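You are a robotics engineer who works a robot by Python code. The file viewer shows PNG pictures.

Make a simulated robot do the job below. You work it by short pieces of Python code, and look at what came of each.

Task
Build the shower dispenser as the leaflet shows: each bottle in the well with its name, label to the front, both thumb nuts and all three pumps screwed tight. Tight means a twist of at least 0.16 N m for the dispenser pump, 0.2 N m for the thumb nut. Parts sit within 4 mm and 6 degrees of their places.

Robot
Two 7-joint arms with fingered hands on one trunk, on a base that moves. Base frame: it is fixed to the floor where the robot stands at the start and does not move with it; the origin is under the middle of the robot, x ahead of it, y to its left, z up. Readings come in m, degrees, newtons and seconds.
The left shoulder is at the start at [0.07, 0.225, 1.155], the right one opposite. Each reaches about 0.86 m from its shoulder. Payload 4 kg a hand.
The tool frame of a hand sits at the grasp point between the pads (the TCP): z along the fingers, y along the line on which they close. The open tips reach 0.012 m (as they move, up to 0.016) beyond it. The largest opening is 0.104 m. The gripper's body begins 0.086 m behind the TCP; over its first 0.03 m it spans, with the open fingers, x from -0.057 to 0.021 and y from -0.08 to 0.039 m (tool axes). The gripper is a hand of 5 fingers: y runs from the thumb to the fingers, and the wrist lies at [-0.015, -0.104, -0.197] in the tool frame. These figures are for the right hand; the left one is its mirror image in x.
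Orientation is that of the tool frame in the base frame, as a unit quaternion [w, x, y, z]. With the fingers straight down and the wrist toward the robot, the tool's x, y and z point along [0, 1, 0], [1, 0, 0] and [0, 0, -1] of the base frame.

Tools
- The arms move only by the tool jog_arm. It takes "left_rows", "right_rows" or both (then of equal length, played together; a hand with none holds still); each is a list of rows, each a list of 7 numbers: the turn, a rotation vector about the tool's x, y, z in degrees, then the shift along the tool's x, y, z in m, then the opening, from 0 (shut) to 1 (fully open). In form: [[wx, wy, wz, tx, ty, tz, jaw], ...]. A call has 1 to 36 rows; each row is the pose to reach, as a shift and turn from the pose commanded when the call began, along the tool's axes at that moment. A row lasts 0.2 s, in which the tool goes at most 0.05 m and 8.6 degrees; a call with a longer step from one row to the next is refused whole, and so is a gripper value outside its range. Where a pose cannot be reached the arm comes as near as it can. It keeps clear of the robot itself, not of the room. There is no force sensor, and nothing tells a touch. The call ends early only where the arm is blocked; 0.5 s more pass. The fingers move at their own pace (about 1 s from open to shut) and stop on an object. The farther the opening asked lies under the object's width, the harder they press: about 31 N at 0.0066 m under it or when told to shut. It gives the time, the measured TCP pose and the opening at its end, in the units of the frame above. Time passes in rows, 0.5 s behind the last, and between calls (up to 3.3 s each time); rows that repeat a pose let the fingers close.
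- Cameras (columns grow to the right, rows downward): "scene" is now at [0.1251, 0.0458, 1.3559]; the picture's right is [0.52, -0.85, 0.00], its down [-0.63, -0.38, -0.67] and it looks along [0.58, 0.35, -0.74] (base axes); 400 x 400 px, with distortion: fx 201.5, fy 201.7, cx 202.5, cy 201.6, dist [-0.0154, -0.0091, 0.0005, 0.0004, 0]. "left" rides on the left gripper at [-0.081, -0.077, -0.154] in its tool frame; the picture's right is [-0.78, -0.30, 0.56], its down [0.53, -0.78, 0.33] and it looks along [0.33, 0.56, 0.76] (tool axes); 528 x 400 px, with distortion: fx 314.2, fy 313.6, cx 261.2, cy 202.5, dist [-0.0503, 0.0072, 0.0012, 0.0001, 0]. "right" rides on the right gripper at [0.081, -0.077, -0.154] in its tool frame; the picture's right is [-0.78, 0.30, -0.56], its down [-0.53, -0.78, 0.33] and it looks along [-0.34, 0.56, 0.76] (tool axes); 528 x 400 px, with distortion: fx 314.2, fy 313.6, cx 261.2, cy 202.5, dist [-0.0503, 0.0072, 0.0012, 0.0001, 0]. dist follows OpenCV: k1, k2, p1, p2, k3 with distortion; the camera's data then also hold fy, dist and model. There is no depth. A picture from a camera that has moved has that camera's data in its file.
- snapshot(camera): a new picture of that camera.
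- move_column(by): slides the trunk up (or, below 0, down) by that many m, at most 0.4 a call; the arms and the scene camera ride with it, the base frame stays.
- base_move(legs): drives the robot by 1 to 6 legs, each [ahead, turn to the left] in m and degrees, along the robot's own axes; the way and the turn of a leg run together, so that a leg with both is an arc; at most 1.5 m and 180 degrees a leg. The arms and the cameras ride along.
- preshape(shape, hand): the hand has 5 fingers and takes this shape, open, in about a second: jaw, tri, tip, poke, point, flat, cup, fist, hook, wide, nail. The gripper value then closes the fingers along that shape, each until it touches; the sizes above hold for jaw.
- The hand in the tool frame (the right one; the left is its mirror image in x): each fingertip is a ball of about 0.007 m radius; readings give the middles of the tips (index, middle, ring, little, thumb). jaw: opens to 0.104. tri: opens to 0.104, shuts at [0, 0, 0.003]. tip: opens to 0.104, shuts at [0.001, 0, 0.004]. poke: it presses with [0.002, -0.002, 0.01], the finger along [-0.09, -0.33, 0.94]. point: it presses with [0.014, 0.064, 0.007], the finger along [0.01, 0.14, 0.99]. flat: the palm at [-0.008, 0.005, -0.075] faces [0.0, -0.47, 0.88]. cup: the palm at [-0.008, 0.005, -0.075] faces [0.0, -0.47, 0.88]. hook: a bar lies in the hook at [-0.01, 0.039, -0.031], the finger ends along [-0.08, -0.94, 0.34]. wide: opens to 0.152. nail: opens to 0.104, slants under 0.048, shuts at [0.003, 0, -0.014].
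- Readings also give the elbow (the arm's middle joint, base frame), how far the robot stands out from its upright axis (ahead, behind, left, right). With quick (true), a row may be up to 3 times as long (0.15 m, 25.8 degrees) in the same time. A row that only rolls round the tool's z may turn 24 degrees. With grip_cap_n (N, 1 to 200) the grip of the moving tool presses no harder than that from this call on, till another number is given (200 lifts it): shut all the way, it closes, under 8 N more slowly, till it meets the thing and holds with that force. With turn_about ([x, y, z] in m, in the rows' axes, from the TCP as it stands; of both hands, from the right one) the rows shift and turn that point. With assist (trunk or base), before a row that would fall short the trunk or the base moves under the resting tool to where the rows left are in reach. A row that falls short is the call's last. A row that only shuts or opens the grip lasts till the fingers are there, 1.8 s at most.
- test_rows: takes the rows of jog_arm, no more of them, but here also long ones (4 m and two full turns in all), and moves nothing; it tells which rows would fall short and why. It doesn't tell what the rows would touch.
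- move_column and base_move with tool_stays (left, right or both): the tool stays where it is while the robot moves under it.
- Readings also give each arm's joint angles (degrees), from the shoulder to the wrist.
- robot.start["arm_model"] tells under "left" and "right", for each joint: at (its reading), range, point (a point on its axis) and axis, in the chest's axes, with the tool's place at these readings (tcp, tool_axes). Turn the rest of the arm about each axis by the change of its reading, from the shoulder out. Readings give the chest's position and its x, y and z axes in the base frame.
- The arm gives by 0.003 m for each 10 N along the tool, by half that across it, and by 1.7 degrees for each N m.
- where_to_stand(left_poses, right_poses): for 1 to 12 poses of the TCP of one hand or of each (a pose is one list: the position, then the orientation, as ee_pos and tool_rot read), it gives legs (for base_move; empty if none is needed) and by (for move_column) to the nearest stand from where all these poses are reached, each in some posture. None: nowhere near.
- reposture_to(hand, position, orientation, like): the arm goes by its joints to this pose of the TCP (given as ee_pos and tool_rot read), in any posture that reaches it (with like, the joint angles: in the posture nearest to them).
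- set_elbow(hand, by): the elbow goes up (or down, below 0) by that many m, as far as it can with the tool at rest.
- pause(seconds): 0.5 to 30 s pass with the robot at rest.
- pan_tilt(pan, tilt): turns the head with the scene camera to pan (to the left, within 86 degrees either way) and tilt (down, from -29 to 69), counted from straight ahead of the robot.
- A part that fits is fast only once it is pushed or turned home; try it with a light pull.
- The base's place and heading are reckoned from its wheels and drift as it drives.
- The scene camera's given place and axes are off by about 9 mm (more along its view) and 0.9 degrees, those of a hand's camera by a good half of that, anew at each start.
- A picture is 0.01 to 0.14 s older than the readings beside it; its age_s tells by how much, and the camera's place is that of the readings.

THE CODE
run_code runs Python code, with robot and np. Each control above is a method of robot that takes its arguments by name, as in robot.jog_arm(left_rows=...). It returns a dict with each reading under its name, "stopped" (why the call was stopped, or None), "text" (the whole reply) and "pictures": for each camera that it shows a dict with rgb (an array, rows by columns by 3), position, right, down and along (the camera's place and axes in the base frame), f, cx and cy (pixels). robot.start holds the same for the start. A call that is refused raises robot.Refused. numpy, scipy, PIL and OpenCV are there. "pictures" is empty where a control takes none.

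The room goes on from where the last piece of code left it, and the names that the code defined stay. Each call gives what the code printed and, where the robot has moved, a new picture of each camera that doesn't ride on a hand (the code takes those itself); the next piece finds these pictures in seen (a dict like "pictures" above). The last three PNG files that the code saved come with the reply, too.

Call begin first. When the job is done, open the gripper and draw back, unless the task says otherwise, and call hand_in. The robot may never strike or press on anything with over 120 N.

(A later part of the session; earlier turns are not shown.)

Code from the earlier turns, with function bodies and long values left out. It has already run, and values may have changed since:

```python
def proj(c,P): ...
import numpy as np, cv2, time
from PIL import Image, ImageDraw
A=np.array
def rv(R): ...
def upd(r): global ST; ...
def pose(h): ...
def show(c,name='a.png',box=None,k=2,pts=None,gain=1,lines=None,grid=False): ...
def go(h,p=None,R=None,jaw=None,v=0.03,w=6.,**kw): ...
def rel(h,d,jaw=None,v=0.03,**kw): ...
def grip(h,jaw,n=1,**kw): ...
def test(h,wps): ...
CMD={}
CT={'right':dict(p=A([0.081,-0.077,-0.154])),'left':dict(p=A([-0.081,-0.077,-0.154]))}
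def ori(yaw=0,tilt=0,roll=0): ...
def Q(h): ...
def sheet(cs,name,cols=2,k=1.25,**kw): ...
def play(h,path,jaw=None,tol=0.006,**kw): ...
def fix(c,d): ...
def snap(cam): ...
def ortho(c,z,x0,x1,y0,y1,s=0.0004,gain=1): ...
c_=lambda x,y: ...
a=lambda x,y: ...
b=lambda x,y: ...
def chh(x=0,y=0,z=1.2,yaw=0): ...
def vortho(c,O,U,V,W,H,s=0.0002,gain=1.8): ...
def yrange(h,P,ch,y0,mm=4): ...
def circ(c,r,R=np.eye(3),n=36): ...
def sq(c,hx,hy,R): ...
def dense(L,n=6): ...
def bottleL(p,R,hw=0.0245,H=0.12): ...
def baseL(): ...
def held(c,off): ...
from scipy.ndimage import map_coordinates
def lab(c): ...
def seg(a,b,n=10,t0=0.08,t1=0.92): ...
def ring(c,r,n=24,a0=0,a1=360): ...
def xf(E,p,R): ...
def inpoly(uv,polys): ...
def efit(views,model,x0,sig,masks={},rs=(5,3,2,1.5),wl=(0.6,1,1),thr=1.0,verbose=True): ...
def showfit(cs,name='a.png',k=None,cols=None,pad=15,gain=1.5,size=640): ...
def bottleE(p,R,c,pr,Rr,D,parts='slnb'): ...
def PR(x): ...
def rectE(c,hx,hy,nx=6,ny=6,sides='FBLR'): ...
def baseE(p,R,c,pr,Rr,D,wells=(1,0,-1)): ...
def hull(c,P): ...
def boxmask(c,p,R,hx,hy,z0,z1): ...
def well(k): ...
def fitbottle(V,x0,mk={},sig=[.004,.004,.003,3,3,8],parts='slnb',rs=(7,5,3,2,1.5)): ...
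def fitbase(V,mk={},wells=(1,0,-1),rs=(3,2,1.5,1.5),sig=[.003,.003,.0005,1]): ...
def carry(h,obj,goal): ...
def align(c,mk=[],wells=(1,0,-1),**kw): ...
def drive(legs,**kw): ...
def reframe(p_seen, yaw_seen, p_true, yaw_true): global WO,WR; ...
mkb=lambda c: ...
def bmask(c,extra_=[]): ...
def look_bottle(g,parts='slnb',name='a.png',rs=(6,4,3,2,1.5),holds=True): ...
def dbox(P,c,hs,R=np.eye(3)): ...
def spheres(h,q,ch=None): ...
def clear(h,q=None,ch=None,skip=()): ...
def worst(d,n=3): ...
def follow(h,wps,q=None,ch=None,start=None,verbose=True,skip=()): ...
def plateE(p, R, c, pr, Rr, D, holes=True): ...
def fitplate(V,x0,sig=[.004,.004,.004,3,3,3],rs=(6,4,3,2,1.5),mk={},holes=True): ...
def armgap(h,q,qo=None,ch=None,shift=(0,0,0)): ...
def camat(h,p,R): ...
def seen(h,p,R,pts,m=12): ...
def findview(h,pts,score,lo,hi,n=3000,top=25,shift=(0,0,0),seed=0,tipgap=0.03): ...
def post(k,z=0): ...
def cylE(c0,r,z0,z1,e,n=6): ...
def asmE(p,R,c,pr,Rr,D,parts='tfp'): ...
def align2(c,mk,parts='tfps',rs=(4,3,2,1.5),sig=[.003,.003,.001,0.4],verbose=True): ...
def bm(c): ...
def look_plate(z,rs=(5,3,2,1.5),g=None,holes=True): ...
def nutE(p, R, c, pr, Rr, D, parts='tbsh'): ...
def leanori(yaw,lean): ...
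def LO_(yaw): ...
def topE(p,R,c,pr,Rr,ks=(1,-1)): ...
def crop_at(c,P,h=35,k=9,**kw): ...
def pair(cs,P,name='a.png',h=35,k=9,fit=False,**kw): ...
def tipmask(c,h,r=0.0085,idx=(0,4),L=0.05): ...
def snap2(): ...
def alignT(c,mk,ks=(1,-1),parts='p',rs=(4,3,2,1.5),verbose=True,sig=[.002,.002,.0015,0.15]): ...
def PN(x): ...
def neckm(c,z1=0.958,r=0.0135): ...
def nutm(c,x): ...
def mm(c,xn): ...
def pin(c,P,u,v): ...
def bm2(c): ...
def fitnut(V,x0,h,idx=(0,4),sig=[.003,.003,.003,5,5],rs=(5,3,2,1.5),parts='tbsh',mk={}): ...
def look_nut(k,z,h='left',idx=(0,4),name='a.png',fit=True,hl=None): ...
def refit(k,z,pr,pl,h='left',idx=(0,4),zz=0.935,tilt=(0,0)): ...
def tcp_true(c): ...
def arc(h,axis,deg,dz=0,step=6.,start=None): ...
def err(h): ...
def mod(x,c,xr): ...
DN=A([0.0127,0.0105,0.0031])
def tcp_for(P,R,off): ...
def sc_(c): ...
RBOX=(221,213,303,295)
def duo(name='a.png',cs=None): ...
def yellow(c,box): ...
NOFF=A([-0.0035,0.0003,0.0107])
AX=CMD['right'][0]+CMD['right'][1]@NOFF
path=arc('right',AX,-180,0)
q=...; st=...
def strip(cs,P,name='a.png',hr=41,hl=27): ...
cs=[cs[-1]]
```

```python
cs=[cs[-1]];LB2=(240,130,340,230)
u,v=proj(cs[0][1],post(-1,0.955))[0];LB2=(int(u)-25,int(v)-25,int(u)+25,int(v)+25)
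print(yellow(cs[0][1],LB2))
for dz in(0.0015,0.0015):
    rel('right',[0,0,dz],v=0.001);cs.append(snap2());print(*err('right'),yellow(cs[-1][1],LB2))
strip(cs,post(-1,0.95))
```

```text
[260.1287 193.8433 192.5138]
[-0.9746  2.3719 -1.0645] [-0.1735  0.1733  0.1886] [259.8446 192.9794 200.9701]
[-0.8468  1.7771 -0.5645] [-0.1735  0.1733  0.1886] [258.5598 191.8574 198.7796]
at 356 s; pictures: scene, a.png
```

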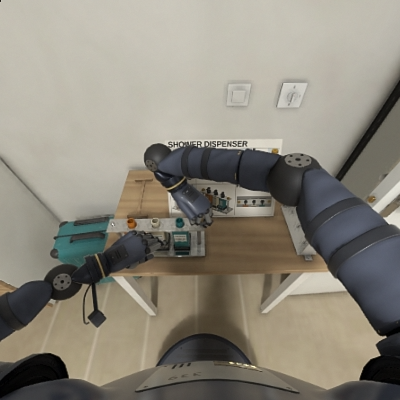

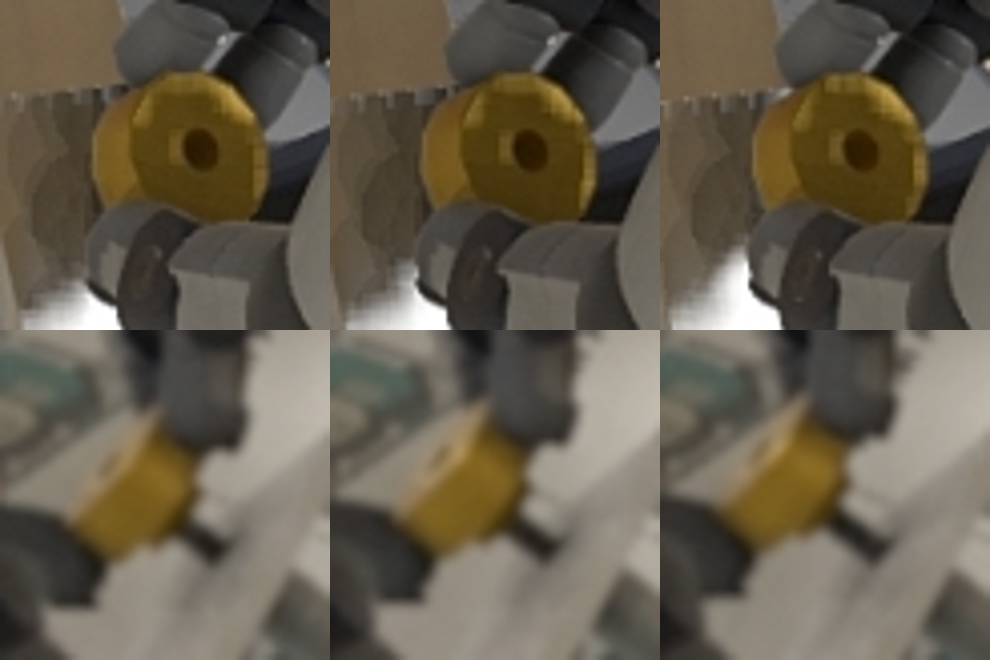

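```python
cs=[cs[-1]]
for dz in(-0.003,-0.0015,-0.0015):
    rel('right',[0,0,dz],v=0.001);cs.append(snap2());print(*err('right'),yellow(cs[-1][1],LB2))
strip(cs,post(-1,0.95))
```

```text
[-0.8642  2.0929 -0.9645] [-0.2634  0.1023  0.1881] [259.207  193.2024 209.5344]
[-1.8523  1.0567 -1.1645] [-0.2634  0.1023  0.1881] [260.8765 193.9817 200.4361]
[-1.4783  1.7424 -0.6645] [-0.2624  0.1008  0.0784] [262.4978 195.3522 204.491 ]
at 358 s; pictures: scene, a.png
```

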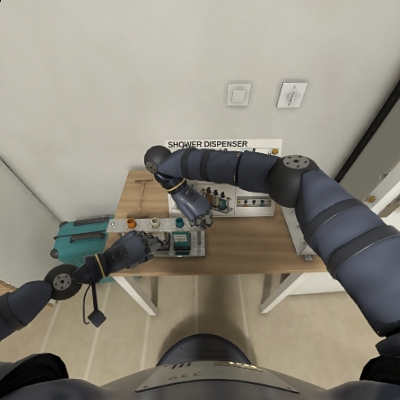

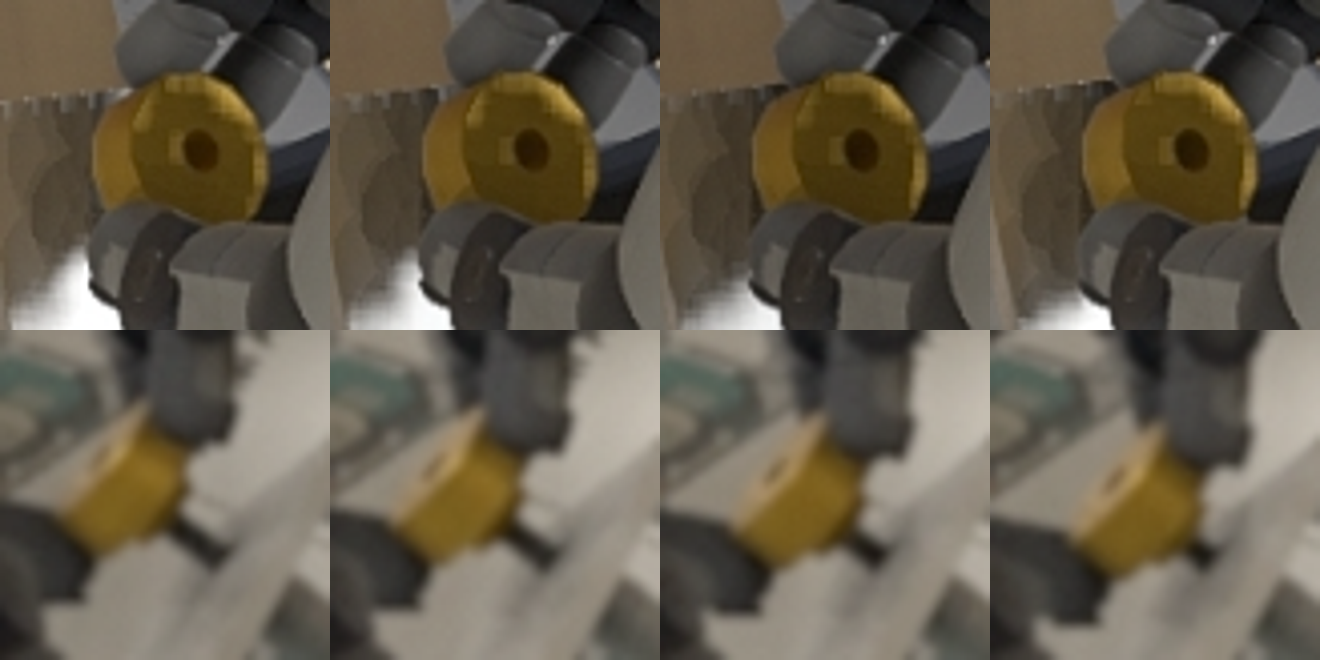

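```python
cs=[cs[-1]];LB2=(LB2[0],LB2[1],LB2[2]+8,LB2[3]+8);y0=yellow(cs[0][1],LB2)
for dz in(-0.0015,-0.0015,-0.0015):
    rel('right',[0,0,dz],v=0.001);cs.append(snap2());y=yellow(cs[-1][1],LB2);print(*err('right'),y)
    if np.linalg.norm(y[:2]-y0[:2])<0.5:break
    y0=y
strip(cs,post(-1,0.947))
```

```text
[-0.9552  2.5946 -1.5645] [-0.1724  0.1719  0.0788] [264.3197 196.8682 179.4219]
[-0.9552  2.5946 -0.1645] [-0.2607  0.1018  0.0454] [264.3022 196.7759 190.3843]
at 359 s; pictures: scene, a.png
```

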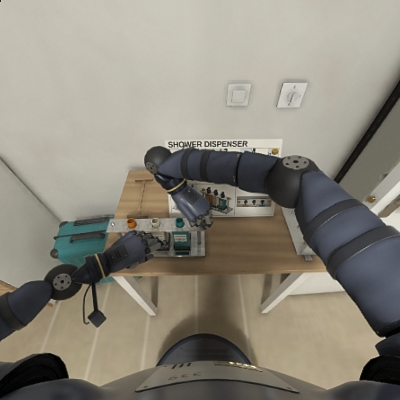

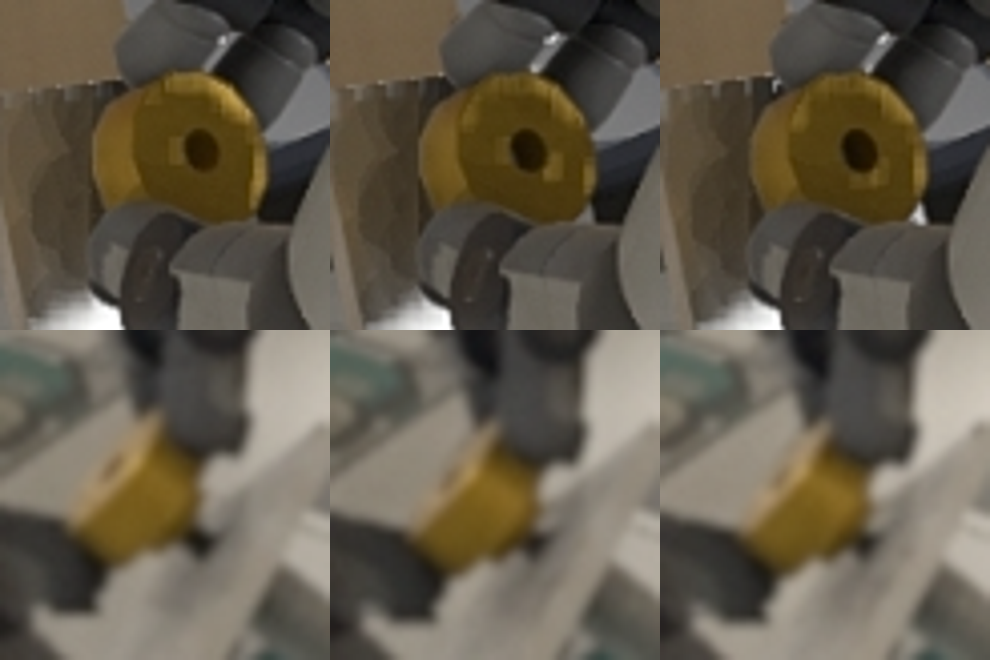

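```python
pm=pose('right');print('tcp',pm[0],'axis in tool',pm[1].T@(post(-1,pm[0][2]-0.005)-pm[0]))
rel('right',[0,0,0.0015],v=0.002);grip('right',0.40)
ZC=CMD['right'][0][2];OFFN=A([-0.002,0.0005,0])
def hold_at(ax,yaw,z,off=None):
    R=ori(yaw);return A([ax[0],ax[1],z])-R@(OFFN if off is None else off),R
def yaw_of(h): R=CMD[h][1];return float(np.degrees(np.arctan2(R[1,1],R[0,1])))
def swing(h,ax,y0,y1,z0,z1,step=8.,off=None,**kw):
    n=int(np.ceil(abs(y1-y0)/step));return play(h,[hold_at(ax,y0+(y1-y0)*i/n,z0+(z1-z0)*i/n,off) for i in range(1,n+1)],**kw)
go('right',*hold_at(AX,-125,ZC));cs=[snap2()]
swing('right',AX,-125,55,ZC,ZC);cs.append(snap2())
print(grip('right',0.0,grip_cap_n=12),ST['right_fingertips'][:2],ST['right_fingertips'][4]);cs.append(snap2());print(*err('right'))
pm=pose('right');print('tcp',pm[0],'axis in tool',pm[1].T@(post(-1,pm[0][2]-0.005)-pm[0]))
strip(cs,post(-1,0.947))
```

```text
tcp [0.4686 0.0245 0.9525] axis in tool [-0.0036  0.0008  0.0049]
0.0186 [[0.0089, 0.0121, 0.0034], [-0.0082, 0.0204, 0.004]] [0.0002, -0.0166, 0.0023]
[-0.795   1.9579 -2.3645] [0.1989 0.3031 0.1925]
tcp [0.4641 0.0262 0.9518] axis in tool [-0.0013  0.0004  0.005 ]
at 369 s; pictures: scene, a.png
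```

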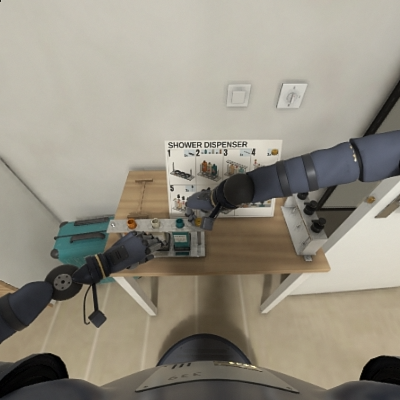

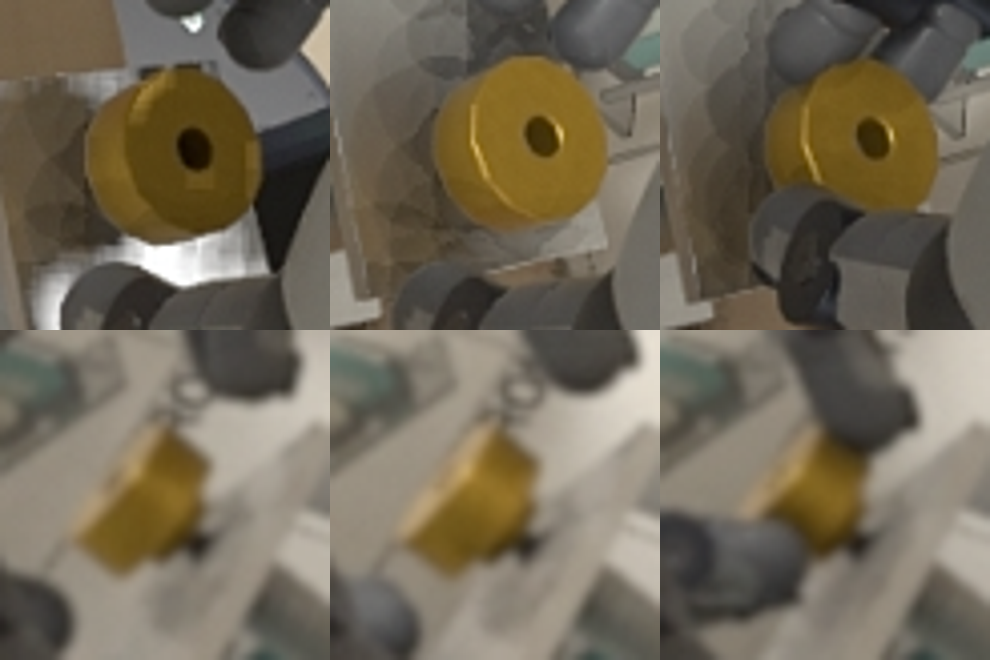

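```python
def nutxy(c,z,sz=0.0005,idx=(0,1,4),xy=None,k=-1):
    x0=np.r_[post(k)[:2] if xy is None else xy[:2],z,0,0]
    def mod(x,c,xr): return nutE(*PN(x),c,*PN(xr),DN,'tbsh')
    return efit([c],mod,x0,[.003,.003,sz,.1,.1],{c['id']:tipmask(c,c['cam'],idx=idx)},rs=(7,5,3,2,1.5),wl=(0.4,1,1),verbose=False)
for cr,cl in cs:
    x=nutxy(cr,0.9425,0.003);p,R=cr['poses']['right'];print(x[:3],'tcp',p,'tcp_cam',tcp_true(cr),'in tool',R.T@(x[:3]-tcp_true(cr)))
print('AX',AX)
c=cs[2][0];p,R=c['poses']['right'];p=tcp_true(c);T=A(c['tips']['right'])@R.T+p
show(c,'a.png',(215,190,325,320),8,lines=[circ(t,0.007,np.linalg.svd((t-c['position'])[None])[2][[1,2,0]].T) for t in T[[0,1,4]]])
```

```text
[0.4679 0.0267 0.9433] tcp [0.469  0.0244 0.9532] tcp_cam [0.4686 0.025  0.9528] in tool [-0.0016 -0.001   0.0095]
[0.4675 0.0262 0.9424] tcp [0.4642 0.0259 0.9521] tcp_cam [0.463  0.0262 0.9519] in tool [-0.0038  0.0026  0.0095]
[0.4677 0.0273 0.9427] tcp [0.4641 0.0262 0.9518] tcp_cam [0.4632 0.0278 0.9521] in tool [-0.0041  0.0021  0.0093]
AX [0.4668 0.0235 0.9491]
at 369 s; pictures: a.png
```

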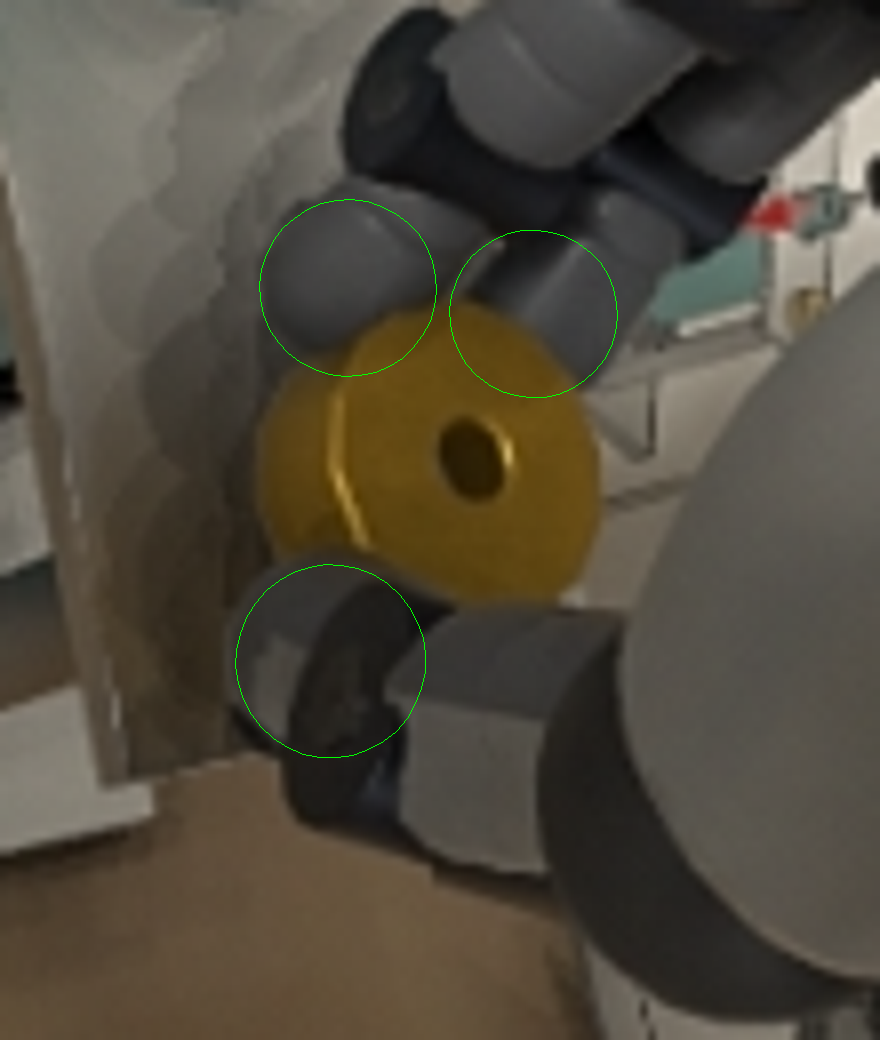

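```python
grip('right',0.38);AX=A([0.4688,0.0242,0]);OFFN=A([0.0,0.001,0])
go('right',*hold_at(AX,60,ZC));c=snap2()[0];x=nutxy(c,0.9425,0.003);print('in tool',pose('right')[1].T@(x[:3]-tcp_true(c)))
print(grip('right',0.0,grip_cap_n=12),ST['right_fingertips'][:2],ST['right_fingertips'][4])
z=ZC-0.0012;go('right',*hold_at(AX,60,z));cs=[snap2()];print(*err('right'))
for y in(0,-60,-120):
    swing('right',AX,y+60,y,z,z-0.0003,step=6);z-=0.0003;cs.append(snap2());print(y,*err('right'),pose('right')[0][2],Q('right')[5])
strip(cs,post(-1,0.947))
```

```text
in tool [-0.0007  0.0013  0.0102]
0.0194 [[0.009, 0.0153, 0.0045], [-0.0089, 0.0159, 0.0036]] [-0.0009, -0.0165, 0.0028]
[ 0.1409  1.9748 -0.6645] [0.0238 0.3231 0.2304]
0 [-0.6528  2.7478  0.3355] [0.     0.     0.2687] 0.953 79.8
-60 [-0.5059  1.0623 -0.4645] [-0.146  -0.0705  0.0223] 0.9519 110.4
-120 [-0.0958  0.7598  0.8355] [-0.3231  0.0238  0.2304] 0.9529 115.9
at 381 s; pictures: scene, a.png
```

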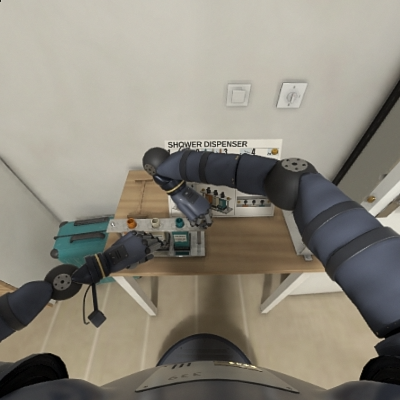

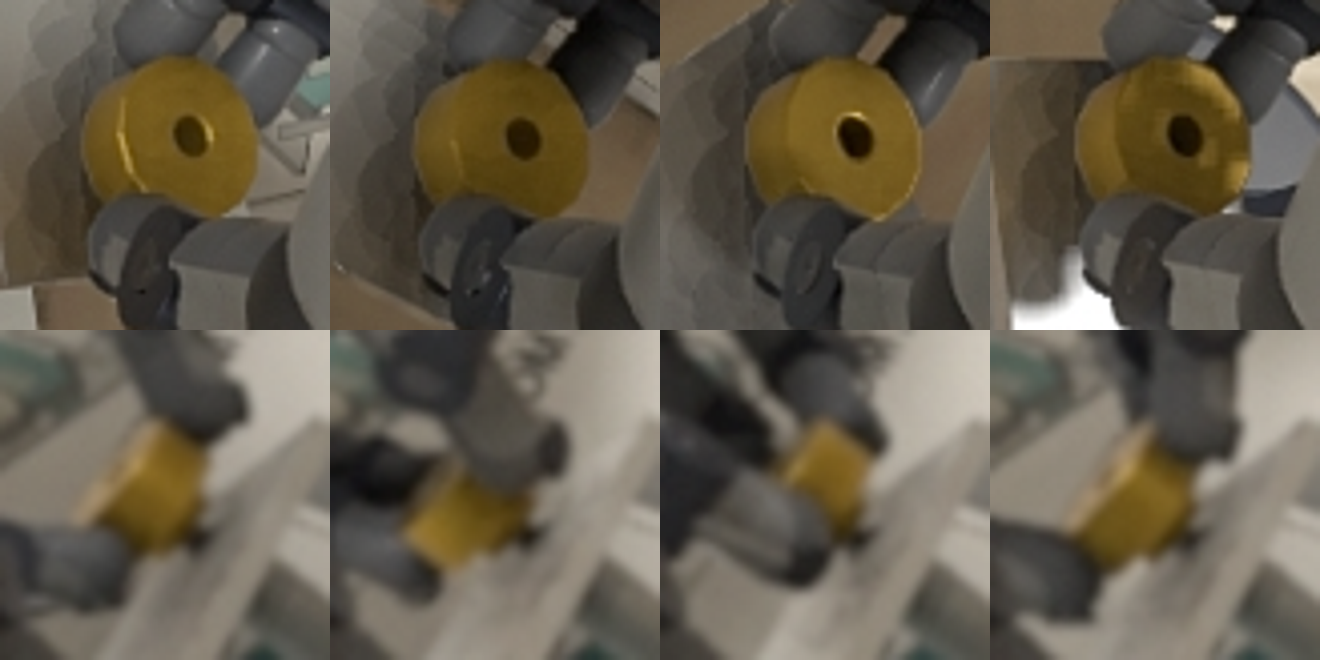

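```python
cs=[cs[-1]];print(yellow(cs[0][1],LB2))
for dz in(0.002,0.002,-0.0022):
    rel('right',[0,0,dz],v=0.001);cs.append(snap2());print(*err('right'),yellow(cs[-1][1],LB2))
strip(cs,post(-1,0.947))
```

```text
[264.8127 197.196  171.5452]
[ 0.0361  1.2421 -0.5645] [-0.3233  0.0238  0.3765] [264.9752 196.8514 167.9539]
[ 0.0555  1.4649 -2.0645] [-0.3233  0.0238  0.3765] [265.3845 196.2923 161.7409]
[ 0.0728  1.1492 -0.5645] [-0.3234  0.0238  0.2683] [264.8388 197.0762 181.9002]
at 384 s; pictures: scene, a.png
```

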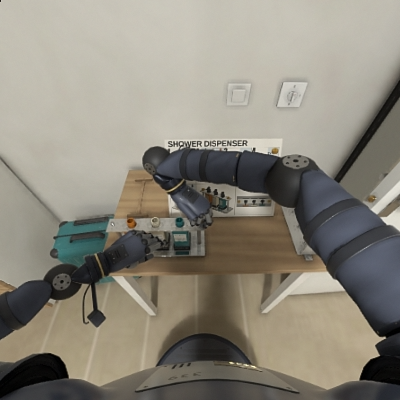

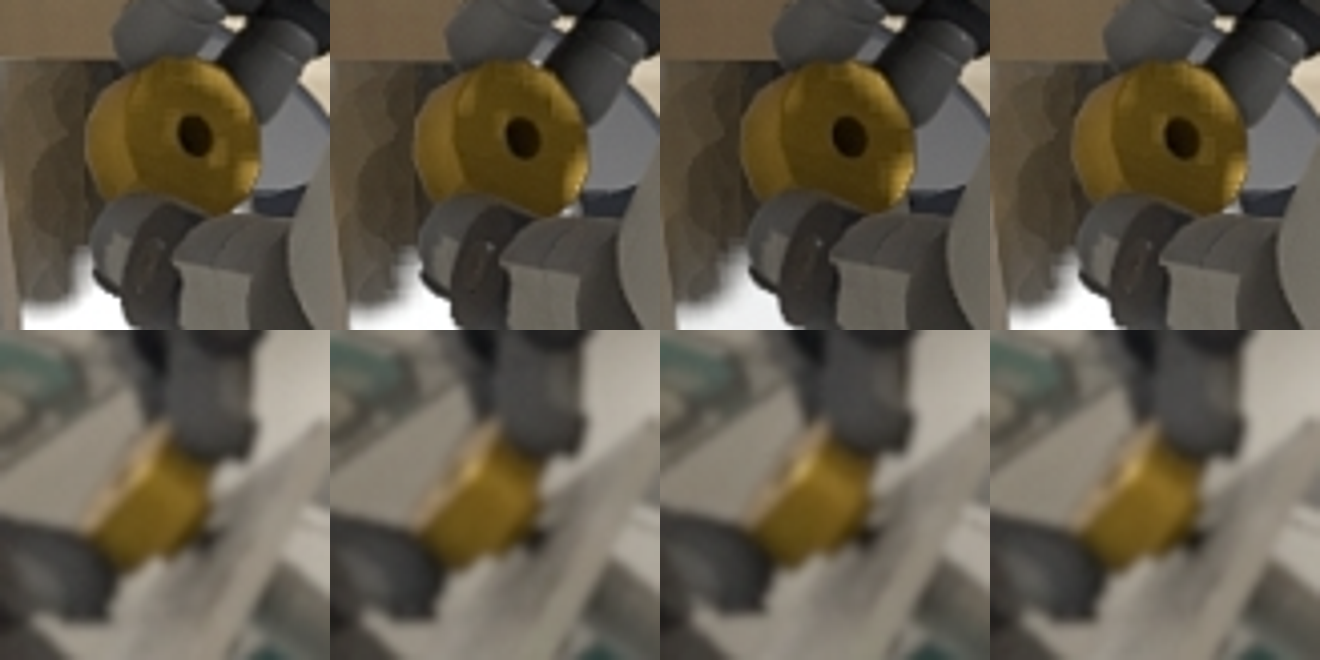

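```python
def yawerr(c):
    h=c['cam'];Rr=A([c['raw'][k] for k in('right','down','along')]).T;u,_,vt=np.linalg.svd(Rr)
    a=rv(u@vt@(CMD[h][1]@CT[h]['R']).T)[2];b=err(h)[1][2];return round(float(a),2),round(float(b),2)
LOG=[]
def stroke(k,z,cap=12,y0=60,y1=-110,dz=-0.0005,op=0.38,parts=2,h='right'):
    yn=yaw_of(h);grip(h,op);c=snap2()[0];e0=yawerr(c)
    swing(h,AX,yn,y0,CMD[h][0][2],z);c0=snap2();e1=yawerr(c0[0]);x=nutxy(c0[0],z-0.011,0.003,xy=AX,k=k);t=pose(h)[1].T@(x[:3]-tcp_true(c0[0]))
    w=grip(h,0.0,grip_cap_n=cap);out=[];ys=np.linspace(y0,y1,parts+1)
    for i in range(parts):
        swing(h,AX,ys[i],ys[i+1],z+dz*i/parts,z+dz*(i+1)/parts,step=6);c1=snap2();out.append(yawerr(c1[0]))
    T=A(ST[h+'_fingertips'])
    print(f'free {e0} {e1} nut z {x[2]:.4f} in tool {(t*1000).round(1)} w {w} loaded {out} err {err(h)[0].round(1)} tips x {(T[[0,1,4],0]*1000).round(1)}')
    return c0,c1
ZC=0.9532;cs=[]
for i in range(3):
    c0,c1=stroke(-1,ZC);ZC-=0.0005;cs.append(c0)
cs.append(c1);strip(cs,post(-1,0.947))
```

```text
free (0.5, 0.38) (0.29, 0.12) nut z 0.9418 in tool [ 0.3 -0.  10. ] w 0.0181 loaded [(0.26, 0.07), (0.03, -0.15)] err [-1.9  1.  -1.8] tips x [ 8.6 -9.3 -0.6]
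free (0.18, 0.1) (0.2, 0.12) nut z 0.9423 in tool [-0.3  1.4  9.4] w 0.0169 loaded [(-0.02, -0.08), (0.12, -0.15)] err [-2.1  1.1 -0.3] tips x [ 8.5 -7.7  0.4]
free (0.16, -0.0) (0.67, 0.48) nut z 0.9419 in tool [-0.2  1.6  9.2] w 0.0175 loaded [(0.04, -0.19), (0.18, 0.15)] err [-0.7  1.6 -0.6] tips x [ 8.2 -8.5 -1. ]
at 429 s; pictures: scene, a.png
```

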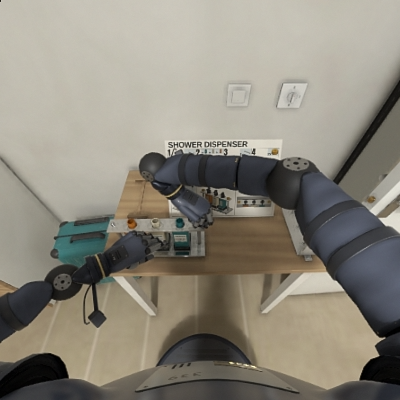

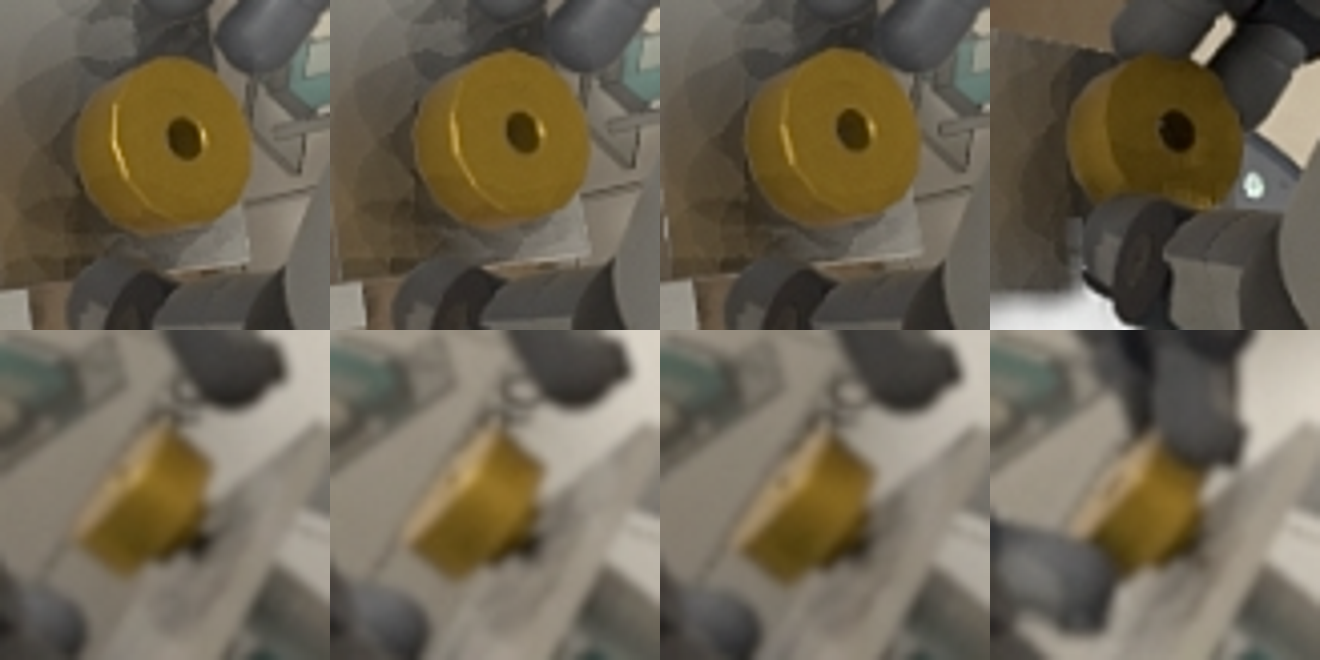

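```python
def facet(c,x=None,N=12,z=None,k=-1):
    x=nutxy(c,z,0.003,xy=AX,k=k) if x is None else x
    R=c['poses'][c['cam']][1];yaw=np.degrees(np.arctan2(R[1,1],R[0,1]))
    a0=np.degrees(np.arctan2(*(c['position']-x[:3])[[1,0]]))
    ang=np.radians(np.arange(0,360,1.5));rr=np.arange(0.0112,0.0143,0.0001)
    P=x[:3]+np.stack([rr[None]*np.cos(ang)[:,None],rr[None]*np.sin(ang)[:,None],DN[1]+0*ang[:,None]+0*rr[None]],-1)
    uv=proj(c,P.reshape(-1,3)).reshape(len(ang),len(rr),2);L=lab(c)
    pr=np.stack([map_coordinates(L[...,j],[uv[...,1],uv[...,0]],order=1) for j in range(3)],-1)
    g=np.linalg.norm(np.gradient(pr,axis=1),axis=-1)**4;r=(g*rr).sum(1)/g.sum(1)
    ok=~inpoly(uv[:,15],tipmask(c,c['cam'],idx=(0,1,4)))
    out={}
    for N in(10,12,14,16):
        B=np.c_[np.ones_like(ang),*[f(m*ang) for m in(1,2,3,4,N) for f in(np.cos,np.sin)]];co=np.linalg.lstsq(B[ok],r[ok],rcond=None)[0]
        out[N]=(round(np.hypot(*co[-2:])*1e3,3),round(np.degrees(np.arctan2(co[-1],co[-2]))/N%(360/N),1))
    return out,round(yaw,1)
for c in cs: print(facet(c[0],z=0.942),yellow(c[1],LB2))
```

```text
({10: (np.float64(0.047), np.float64(35.5)), 12: (np.float64(0.016), np.float64(7.6)), 14: (np.float64(0.086), np.float64(1.2)), 16: (np.float64(0.038), np.float64(4.9))}, np.float64(60.1)) [265.3999 195.4524 206.2069]
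({10: (np.float64(0.041), np.float64(12.2)), 12: (np.float64(0.034), np.float64(18.3)), 14: (np.float64(0.057), np.float64(15.4)), 16: (np.float64(0.011), np.float64(1.6))}, np.float64(60.1)) [265.5196 196.0874 226.1435]
({10: (np.float64(0.019), np.float64(6.0)), 12: (np.float64(0.052), np.float64(19.4)), 14: (np.float64(0.116), np.float64(23.0)), 16: (np.float64(0.033), np.float64(2.0))}, np.float64(60.5)) [265.9479 196.3936 186.5476]
({10: (np.float64(0.121), np.float64(8.3)), 12: (np.float64(0.085), np.float64(23.9)), 14: (np.float64(0.124), np.float64(1.2)), 16: (np.float64(0.062), np.float64(2.7))}, np.float64(-109.8)) [266.9893 196.7534 167.3207]
at 429 s; pictures: none, as the robot has not moved
```

```python
cs=[]
for i in range(3):
    c0,c1=stroke(-1,ZC);ZC-=0.0005;cs.append(c0)
cs.append(c1);strip(cs,post(-1,0.947))
for c in cs: print(facet(c[0],z=0.941)[0][14],yellow(c[1],LB2))
```

```text
free (0.23, 0.15) (0.03, 0.01) nut z 0.9417 in tool [-0.1  1.7 10.5] w 0.0185 loaded [(0.08, 0.07), (0.24, 0.15)] err [-0.6  2.5 -0.2] tips x [ 9.3 -9.7 -0.1]
free (0.26, 0.15) (0.27, 0.23) nut z 0.9403 in tool [-0.4  1.5  9.9] w 0.0211 loaded [(0.25, 0.28), (0.43, 0.26)] err [-1.9  1.5  0.3] tips x [ 9.3 -9.2 -0.7]
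free (0.44, 0.26) (0.1, 0.01) nut z 0.9395 in tool [-0.8  1.8 10.7] w 0.0182 loaded [(0.13, -0.08), (0.1, -0.11)] err [-1.   2.8  0.8] tips x [ 8.6 -8.6 -0.8]
(np.float64(0.084), np.float64(2.6)) [266.5383 196.4632 206.5301]
(np.float64(0.075), np.float64(19.9)) [266.4854 197.0975 249.0741]
(np.float64(0.072), np.float64(3.8)) [267.057  197.4247 218.4634]
(np.float64(0.06), np.float64(16.9)) [268.2404 197.8643 163.8472]
at 476 s; pictures: scene, a.png
```

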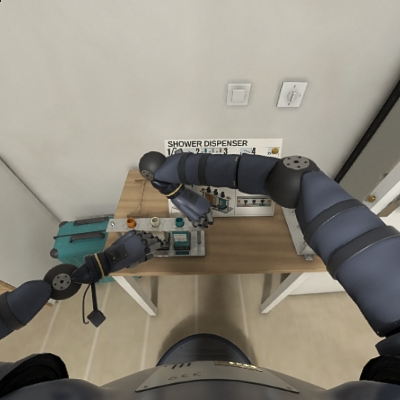

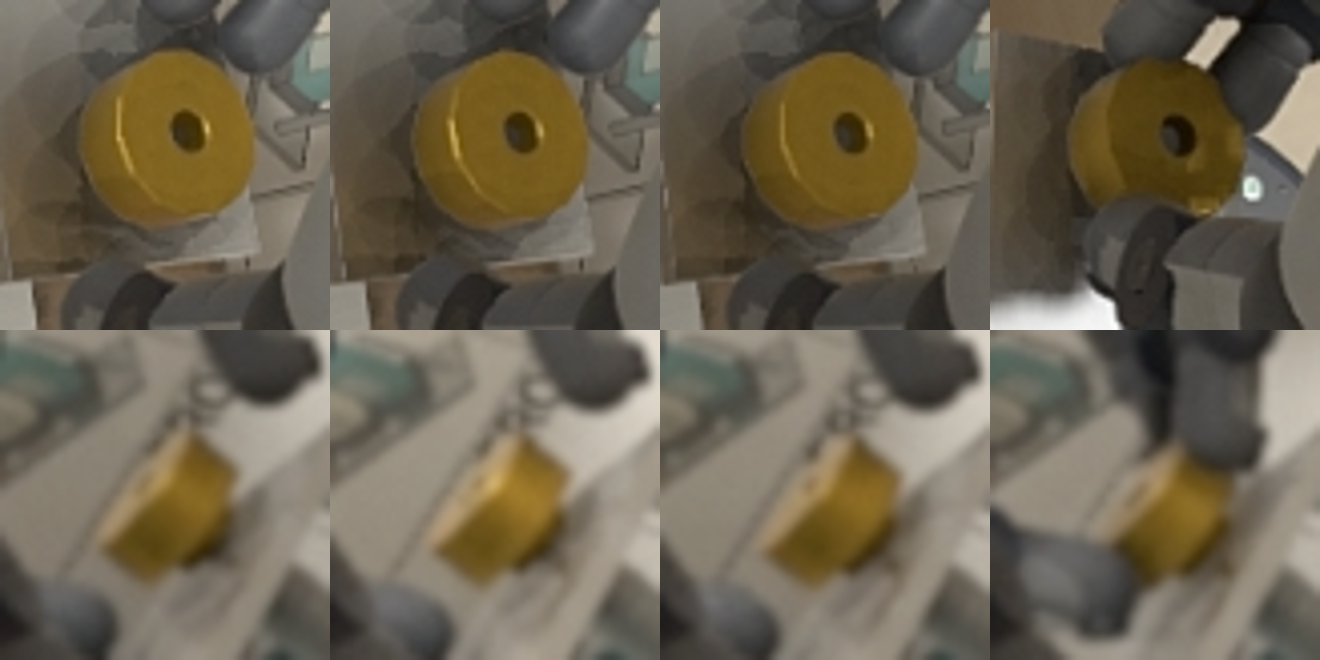

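```python
def stroke2(k,z,cap=12,y0=60,y1=-110,dz=-0.0003,op=0.38,parts=7,h='right'):
    yn=yaw_of(h);grip(h,op)
    swing(h,AX,yn,y0,CMD[h][0][2],z);c0=snap2();x=nutxy(c0[0],z-0.011,0.003,xy=AX,k=k);t=pose(h)[1].T@(x[:3]-tcp_true(c0[0]))
    print('open: nut',x[:3],'in tool',(t*1000).round(1),facet(c0[0],x)[0][14],yawerr(c0[0]))
    w=grip(h,0.0,grip_cap_n=cap);ys=np.linspace(y0,y1,parts+1);cs=[c0]
    for i in range(parts):
        swing(h,AX,ys[i],ys[i+1],z+dz*i/parts,z+dz*(i+1)/parts,step=5);c1=snap2();cs.append(c1);T=A(ST[h+'_fingertips'])
        print(round(ys[i+1]),yawerr(c1[0]),err(h)[0].round(1),(T[[0,1,4],:2]*1000).round(1).tolist())
    return cs
def rstrip(cs,name='a.png',box=(226,212,300,286),cols=4):
    sheet([c[0] for c in cs],name,cols=cols,k=330/(box[2]-box[0]),box=box,gain=1.3)
cs=stroke2(-1,ZC);ZC-=0.0003;rstrip(cs)
```

```text
open: nut [0.4673 0.0264 0.9395] in tool [-1.   1.3  9.6] (np.float64(0.1), np.float64(20.3)) (0.29, 0.23)
36 (0.08, -0.23) [-0.1  3.3 -0.5] [[9.2, 15.1], [-7.4, 16.4], [0.2, -17.6]]
11 (0.03, -0.06) [ 0.1  2.8 -0.6] [[9.2, 15.1], [-8.8, 16.0], [1.3, -17.8]]
-13 (0.11, -0.11) [-1.3  2.  -0.2] [[9.2, 15.1], [-8.8, 16.0], [-0.8, -17.2]]
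-37 (0.14, -0.09) [-1.   1.4  0.1] [[7.1, 14.9], [-8.8, 16.0], [-0.1, -17.9]]
-61 (0.22, 0.07) [-0.5  1.5 -0.2] [[7.1, 14.9], [-8.2, 15.8], [0.2, -18.0]]
-86 (0.13, 0.05) [-1.   1.3 -0.1] [[9.1, 15.1], [-8.2, 15.8], [0.1, -18.4]]
-110 (0.09, -0.0) [-1.   1.  -0.2] [[9.1, 15.1], [-9.1, 15.7], [0.1, -18.4]]
at 495 s; pictures: scene, a.png
```

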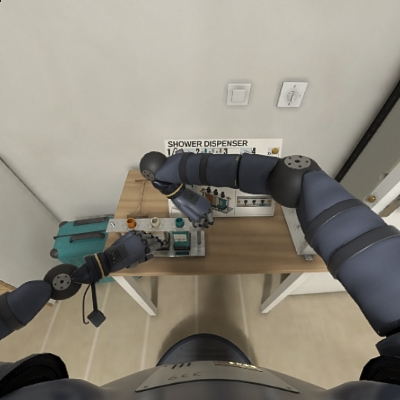

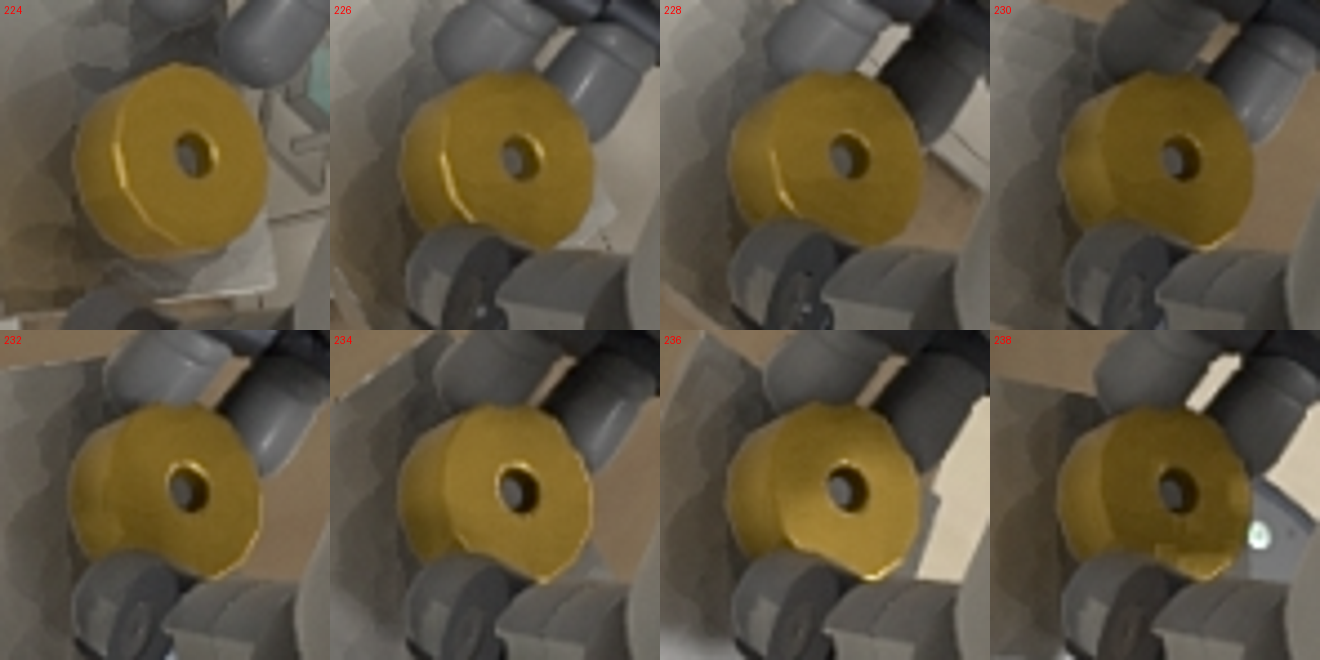

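```python
cs=stroke2(-1,ZC,y1=-70,parts=7);ZC-=0.0003;rstrip(cs);strip([cs[0],cs[1],cs[-1]],post(-1,0.947),'b.png')
```

```text
open: nut [0.4675 0.0265 0.9393] in tool [-0.4  2.5 12.4] (np.float64(0.063), np.float64(7.5)) (0.13, 0.01)
41 (0.25, 0.08) [-0.6  1.6  0.9] [[9.5, 16.4], [-8.8, 15.4], [-0.5, -16.4]]
23 (0.47, 0.22) [-0.6  1.5  0.8] [[9.5, 16.4], [-8.8, 15.4], [-0.5, -16.4]]
4 (0.08, 0.05) [-0.8  1.8 -0.4] [[9.5, 16.4], [-8.8, 15.4], [-0.5, -16.4]]
-14 (0.38, 0.23) [-0.9  2.  -0.3] [[8.0, 16.6], [-9.7, 14.8], [-0.5, -16.4]]
-33 (0.02, -0.07) [-1.6  0.5  0.8] [[8.0, 16.6], [-9.7, 14.8], [-0.5, -16.4]]
-51 (0.03, -0.15) [-1.7  0.5  1. ] [[8.0, 16.6], [-9.7, 14.8], [-0.5, -16.4]]
-70 (0.6, 0.37) [-0.6  0.7  2. ] [[8.0, 16.6], [-9.7, 15.5], [-0.2, -17.3]]
at 511 s; pictures: scene, a.png, b.png
```

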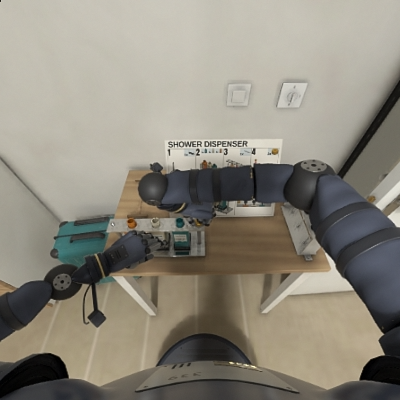

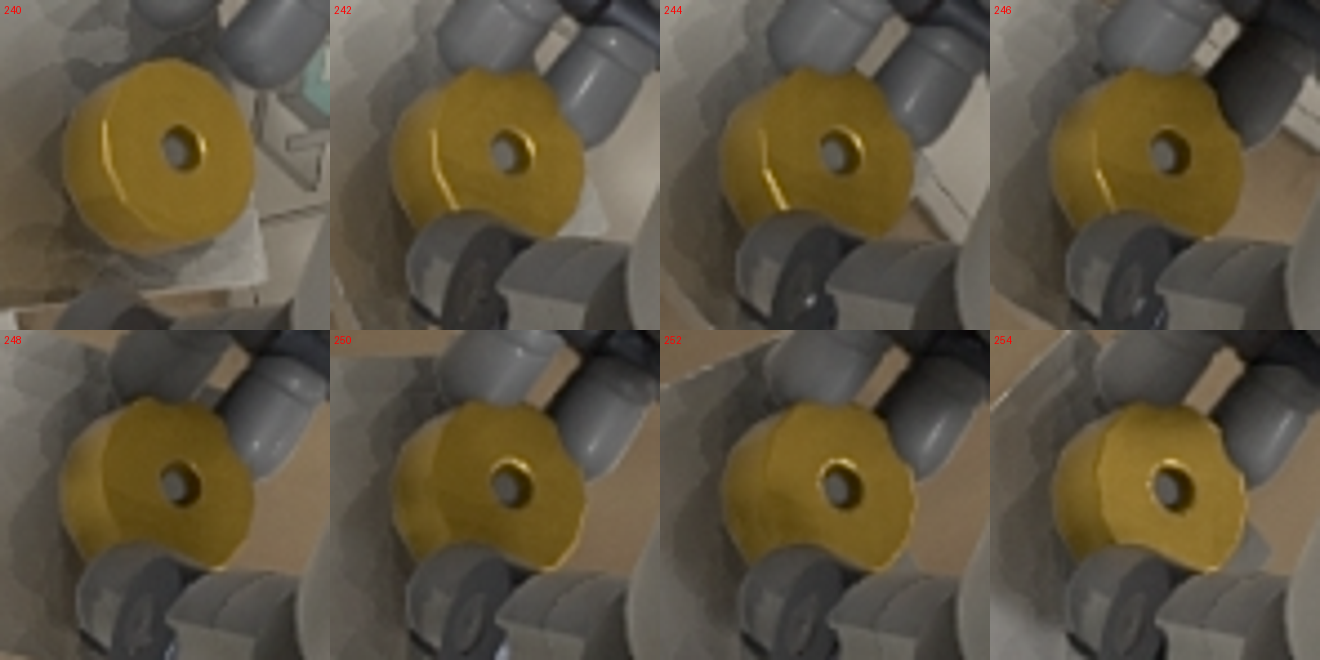

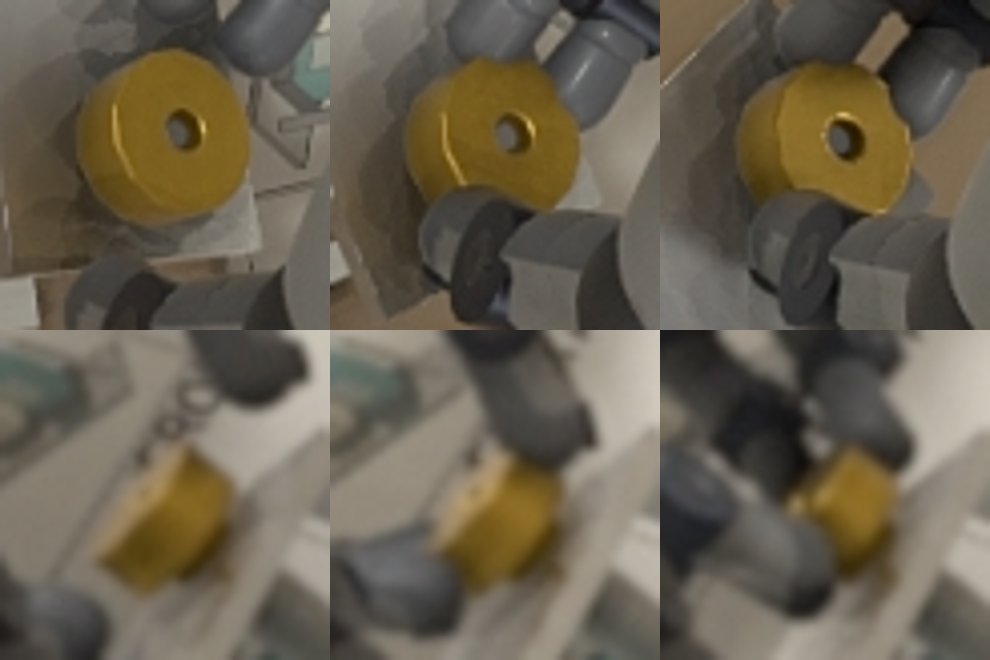

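```python
ZC-=0.0018
cs=stroke2(-1,ZC,y1=-10,parts=7,dz=0);rstrip(cs);strip([cs[0],cs[1],cs[-1]],post(-1,0.947),'b.png')
```

```text
open: nut [0.4672 0.0284 0.939 ] in tool [0.4 1.3 9. ] (np.float64(0.074), np.float64(13.9)) (0.28, 0.12)
50 (0.1, -0.04) [-0.9  1.   0.1] [[9.3, 16.3], [-9.6, 14.8], [-1.9, -15.8]]
40 (0.27, 0.11) [-0.8  1.1  0.1] [[9.3, 16.3], [-9.6, 14.8], [-1.9, -15.8]]
30 (0.45, 0.3) [-0.2 -0.2  0.6] [[9.3, 16.3], [-9.6, 14.8], [-1.9, -15.8]]
20 (0.47, 0.21) [ 0.  -0.4  0.6] [[9.3, 16.3], [-9.6, 14.8], [-1.5, -16.0]]
10 (0.4, 0.34) [ 0.  -0.5  0.7] [[9.3, 16.3], [-9.6, 14.8], [-1.0, -16.4]]
0 (0.66, 0.49) [-0.2 -0.6  1.1] [[9.3, 16.3], [-9.6, 14.8], [-1.9, -17.0]]
-10 (0.45, 0.48) [-0.3 -0.7  0.9] [[9.3, 16.3], [-9.6, 14.8], [-1.9, -17.0]]
at 525 s; pictures: scene, a.png, b.png
```

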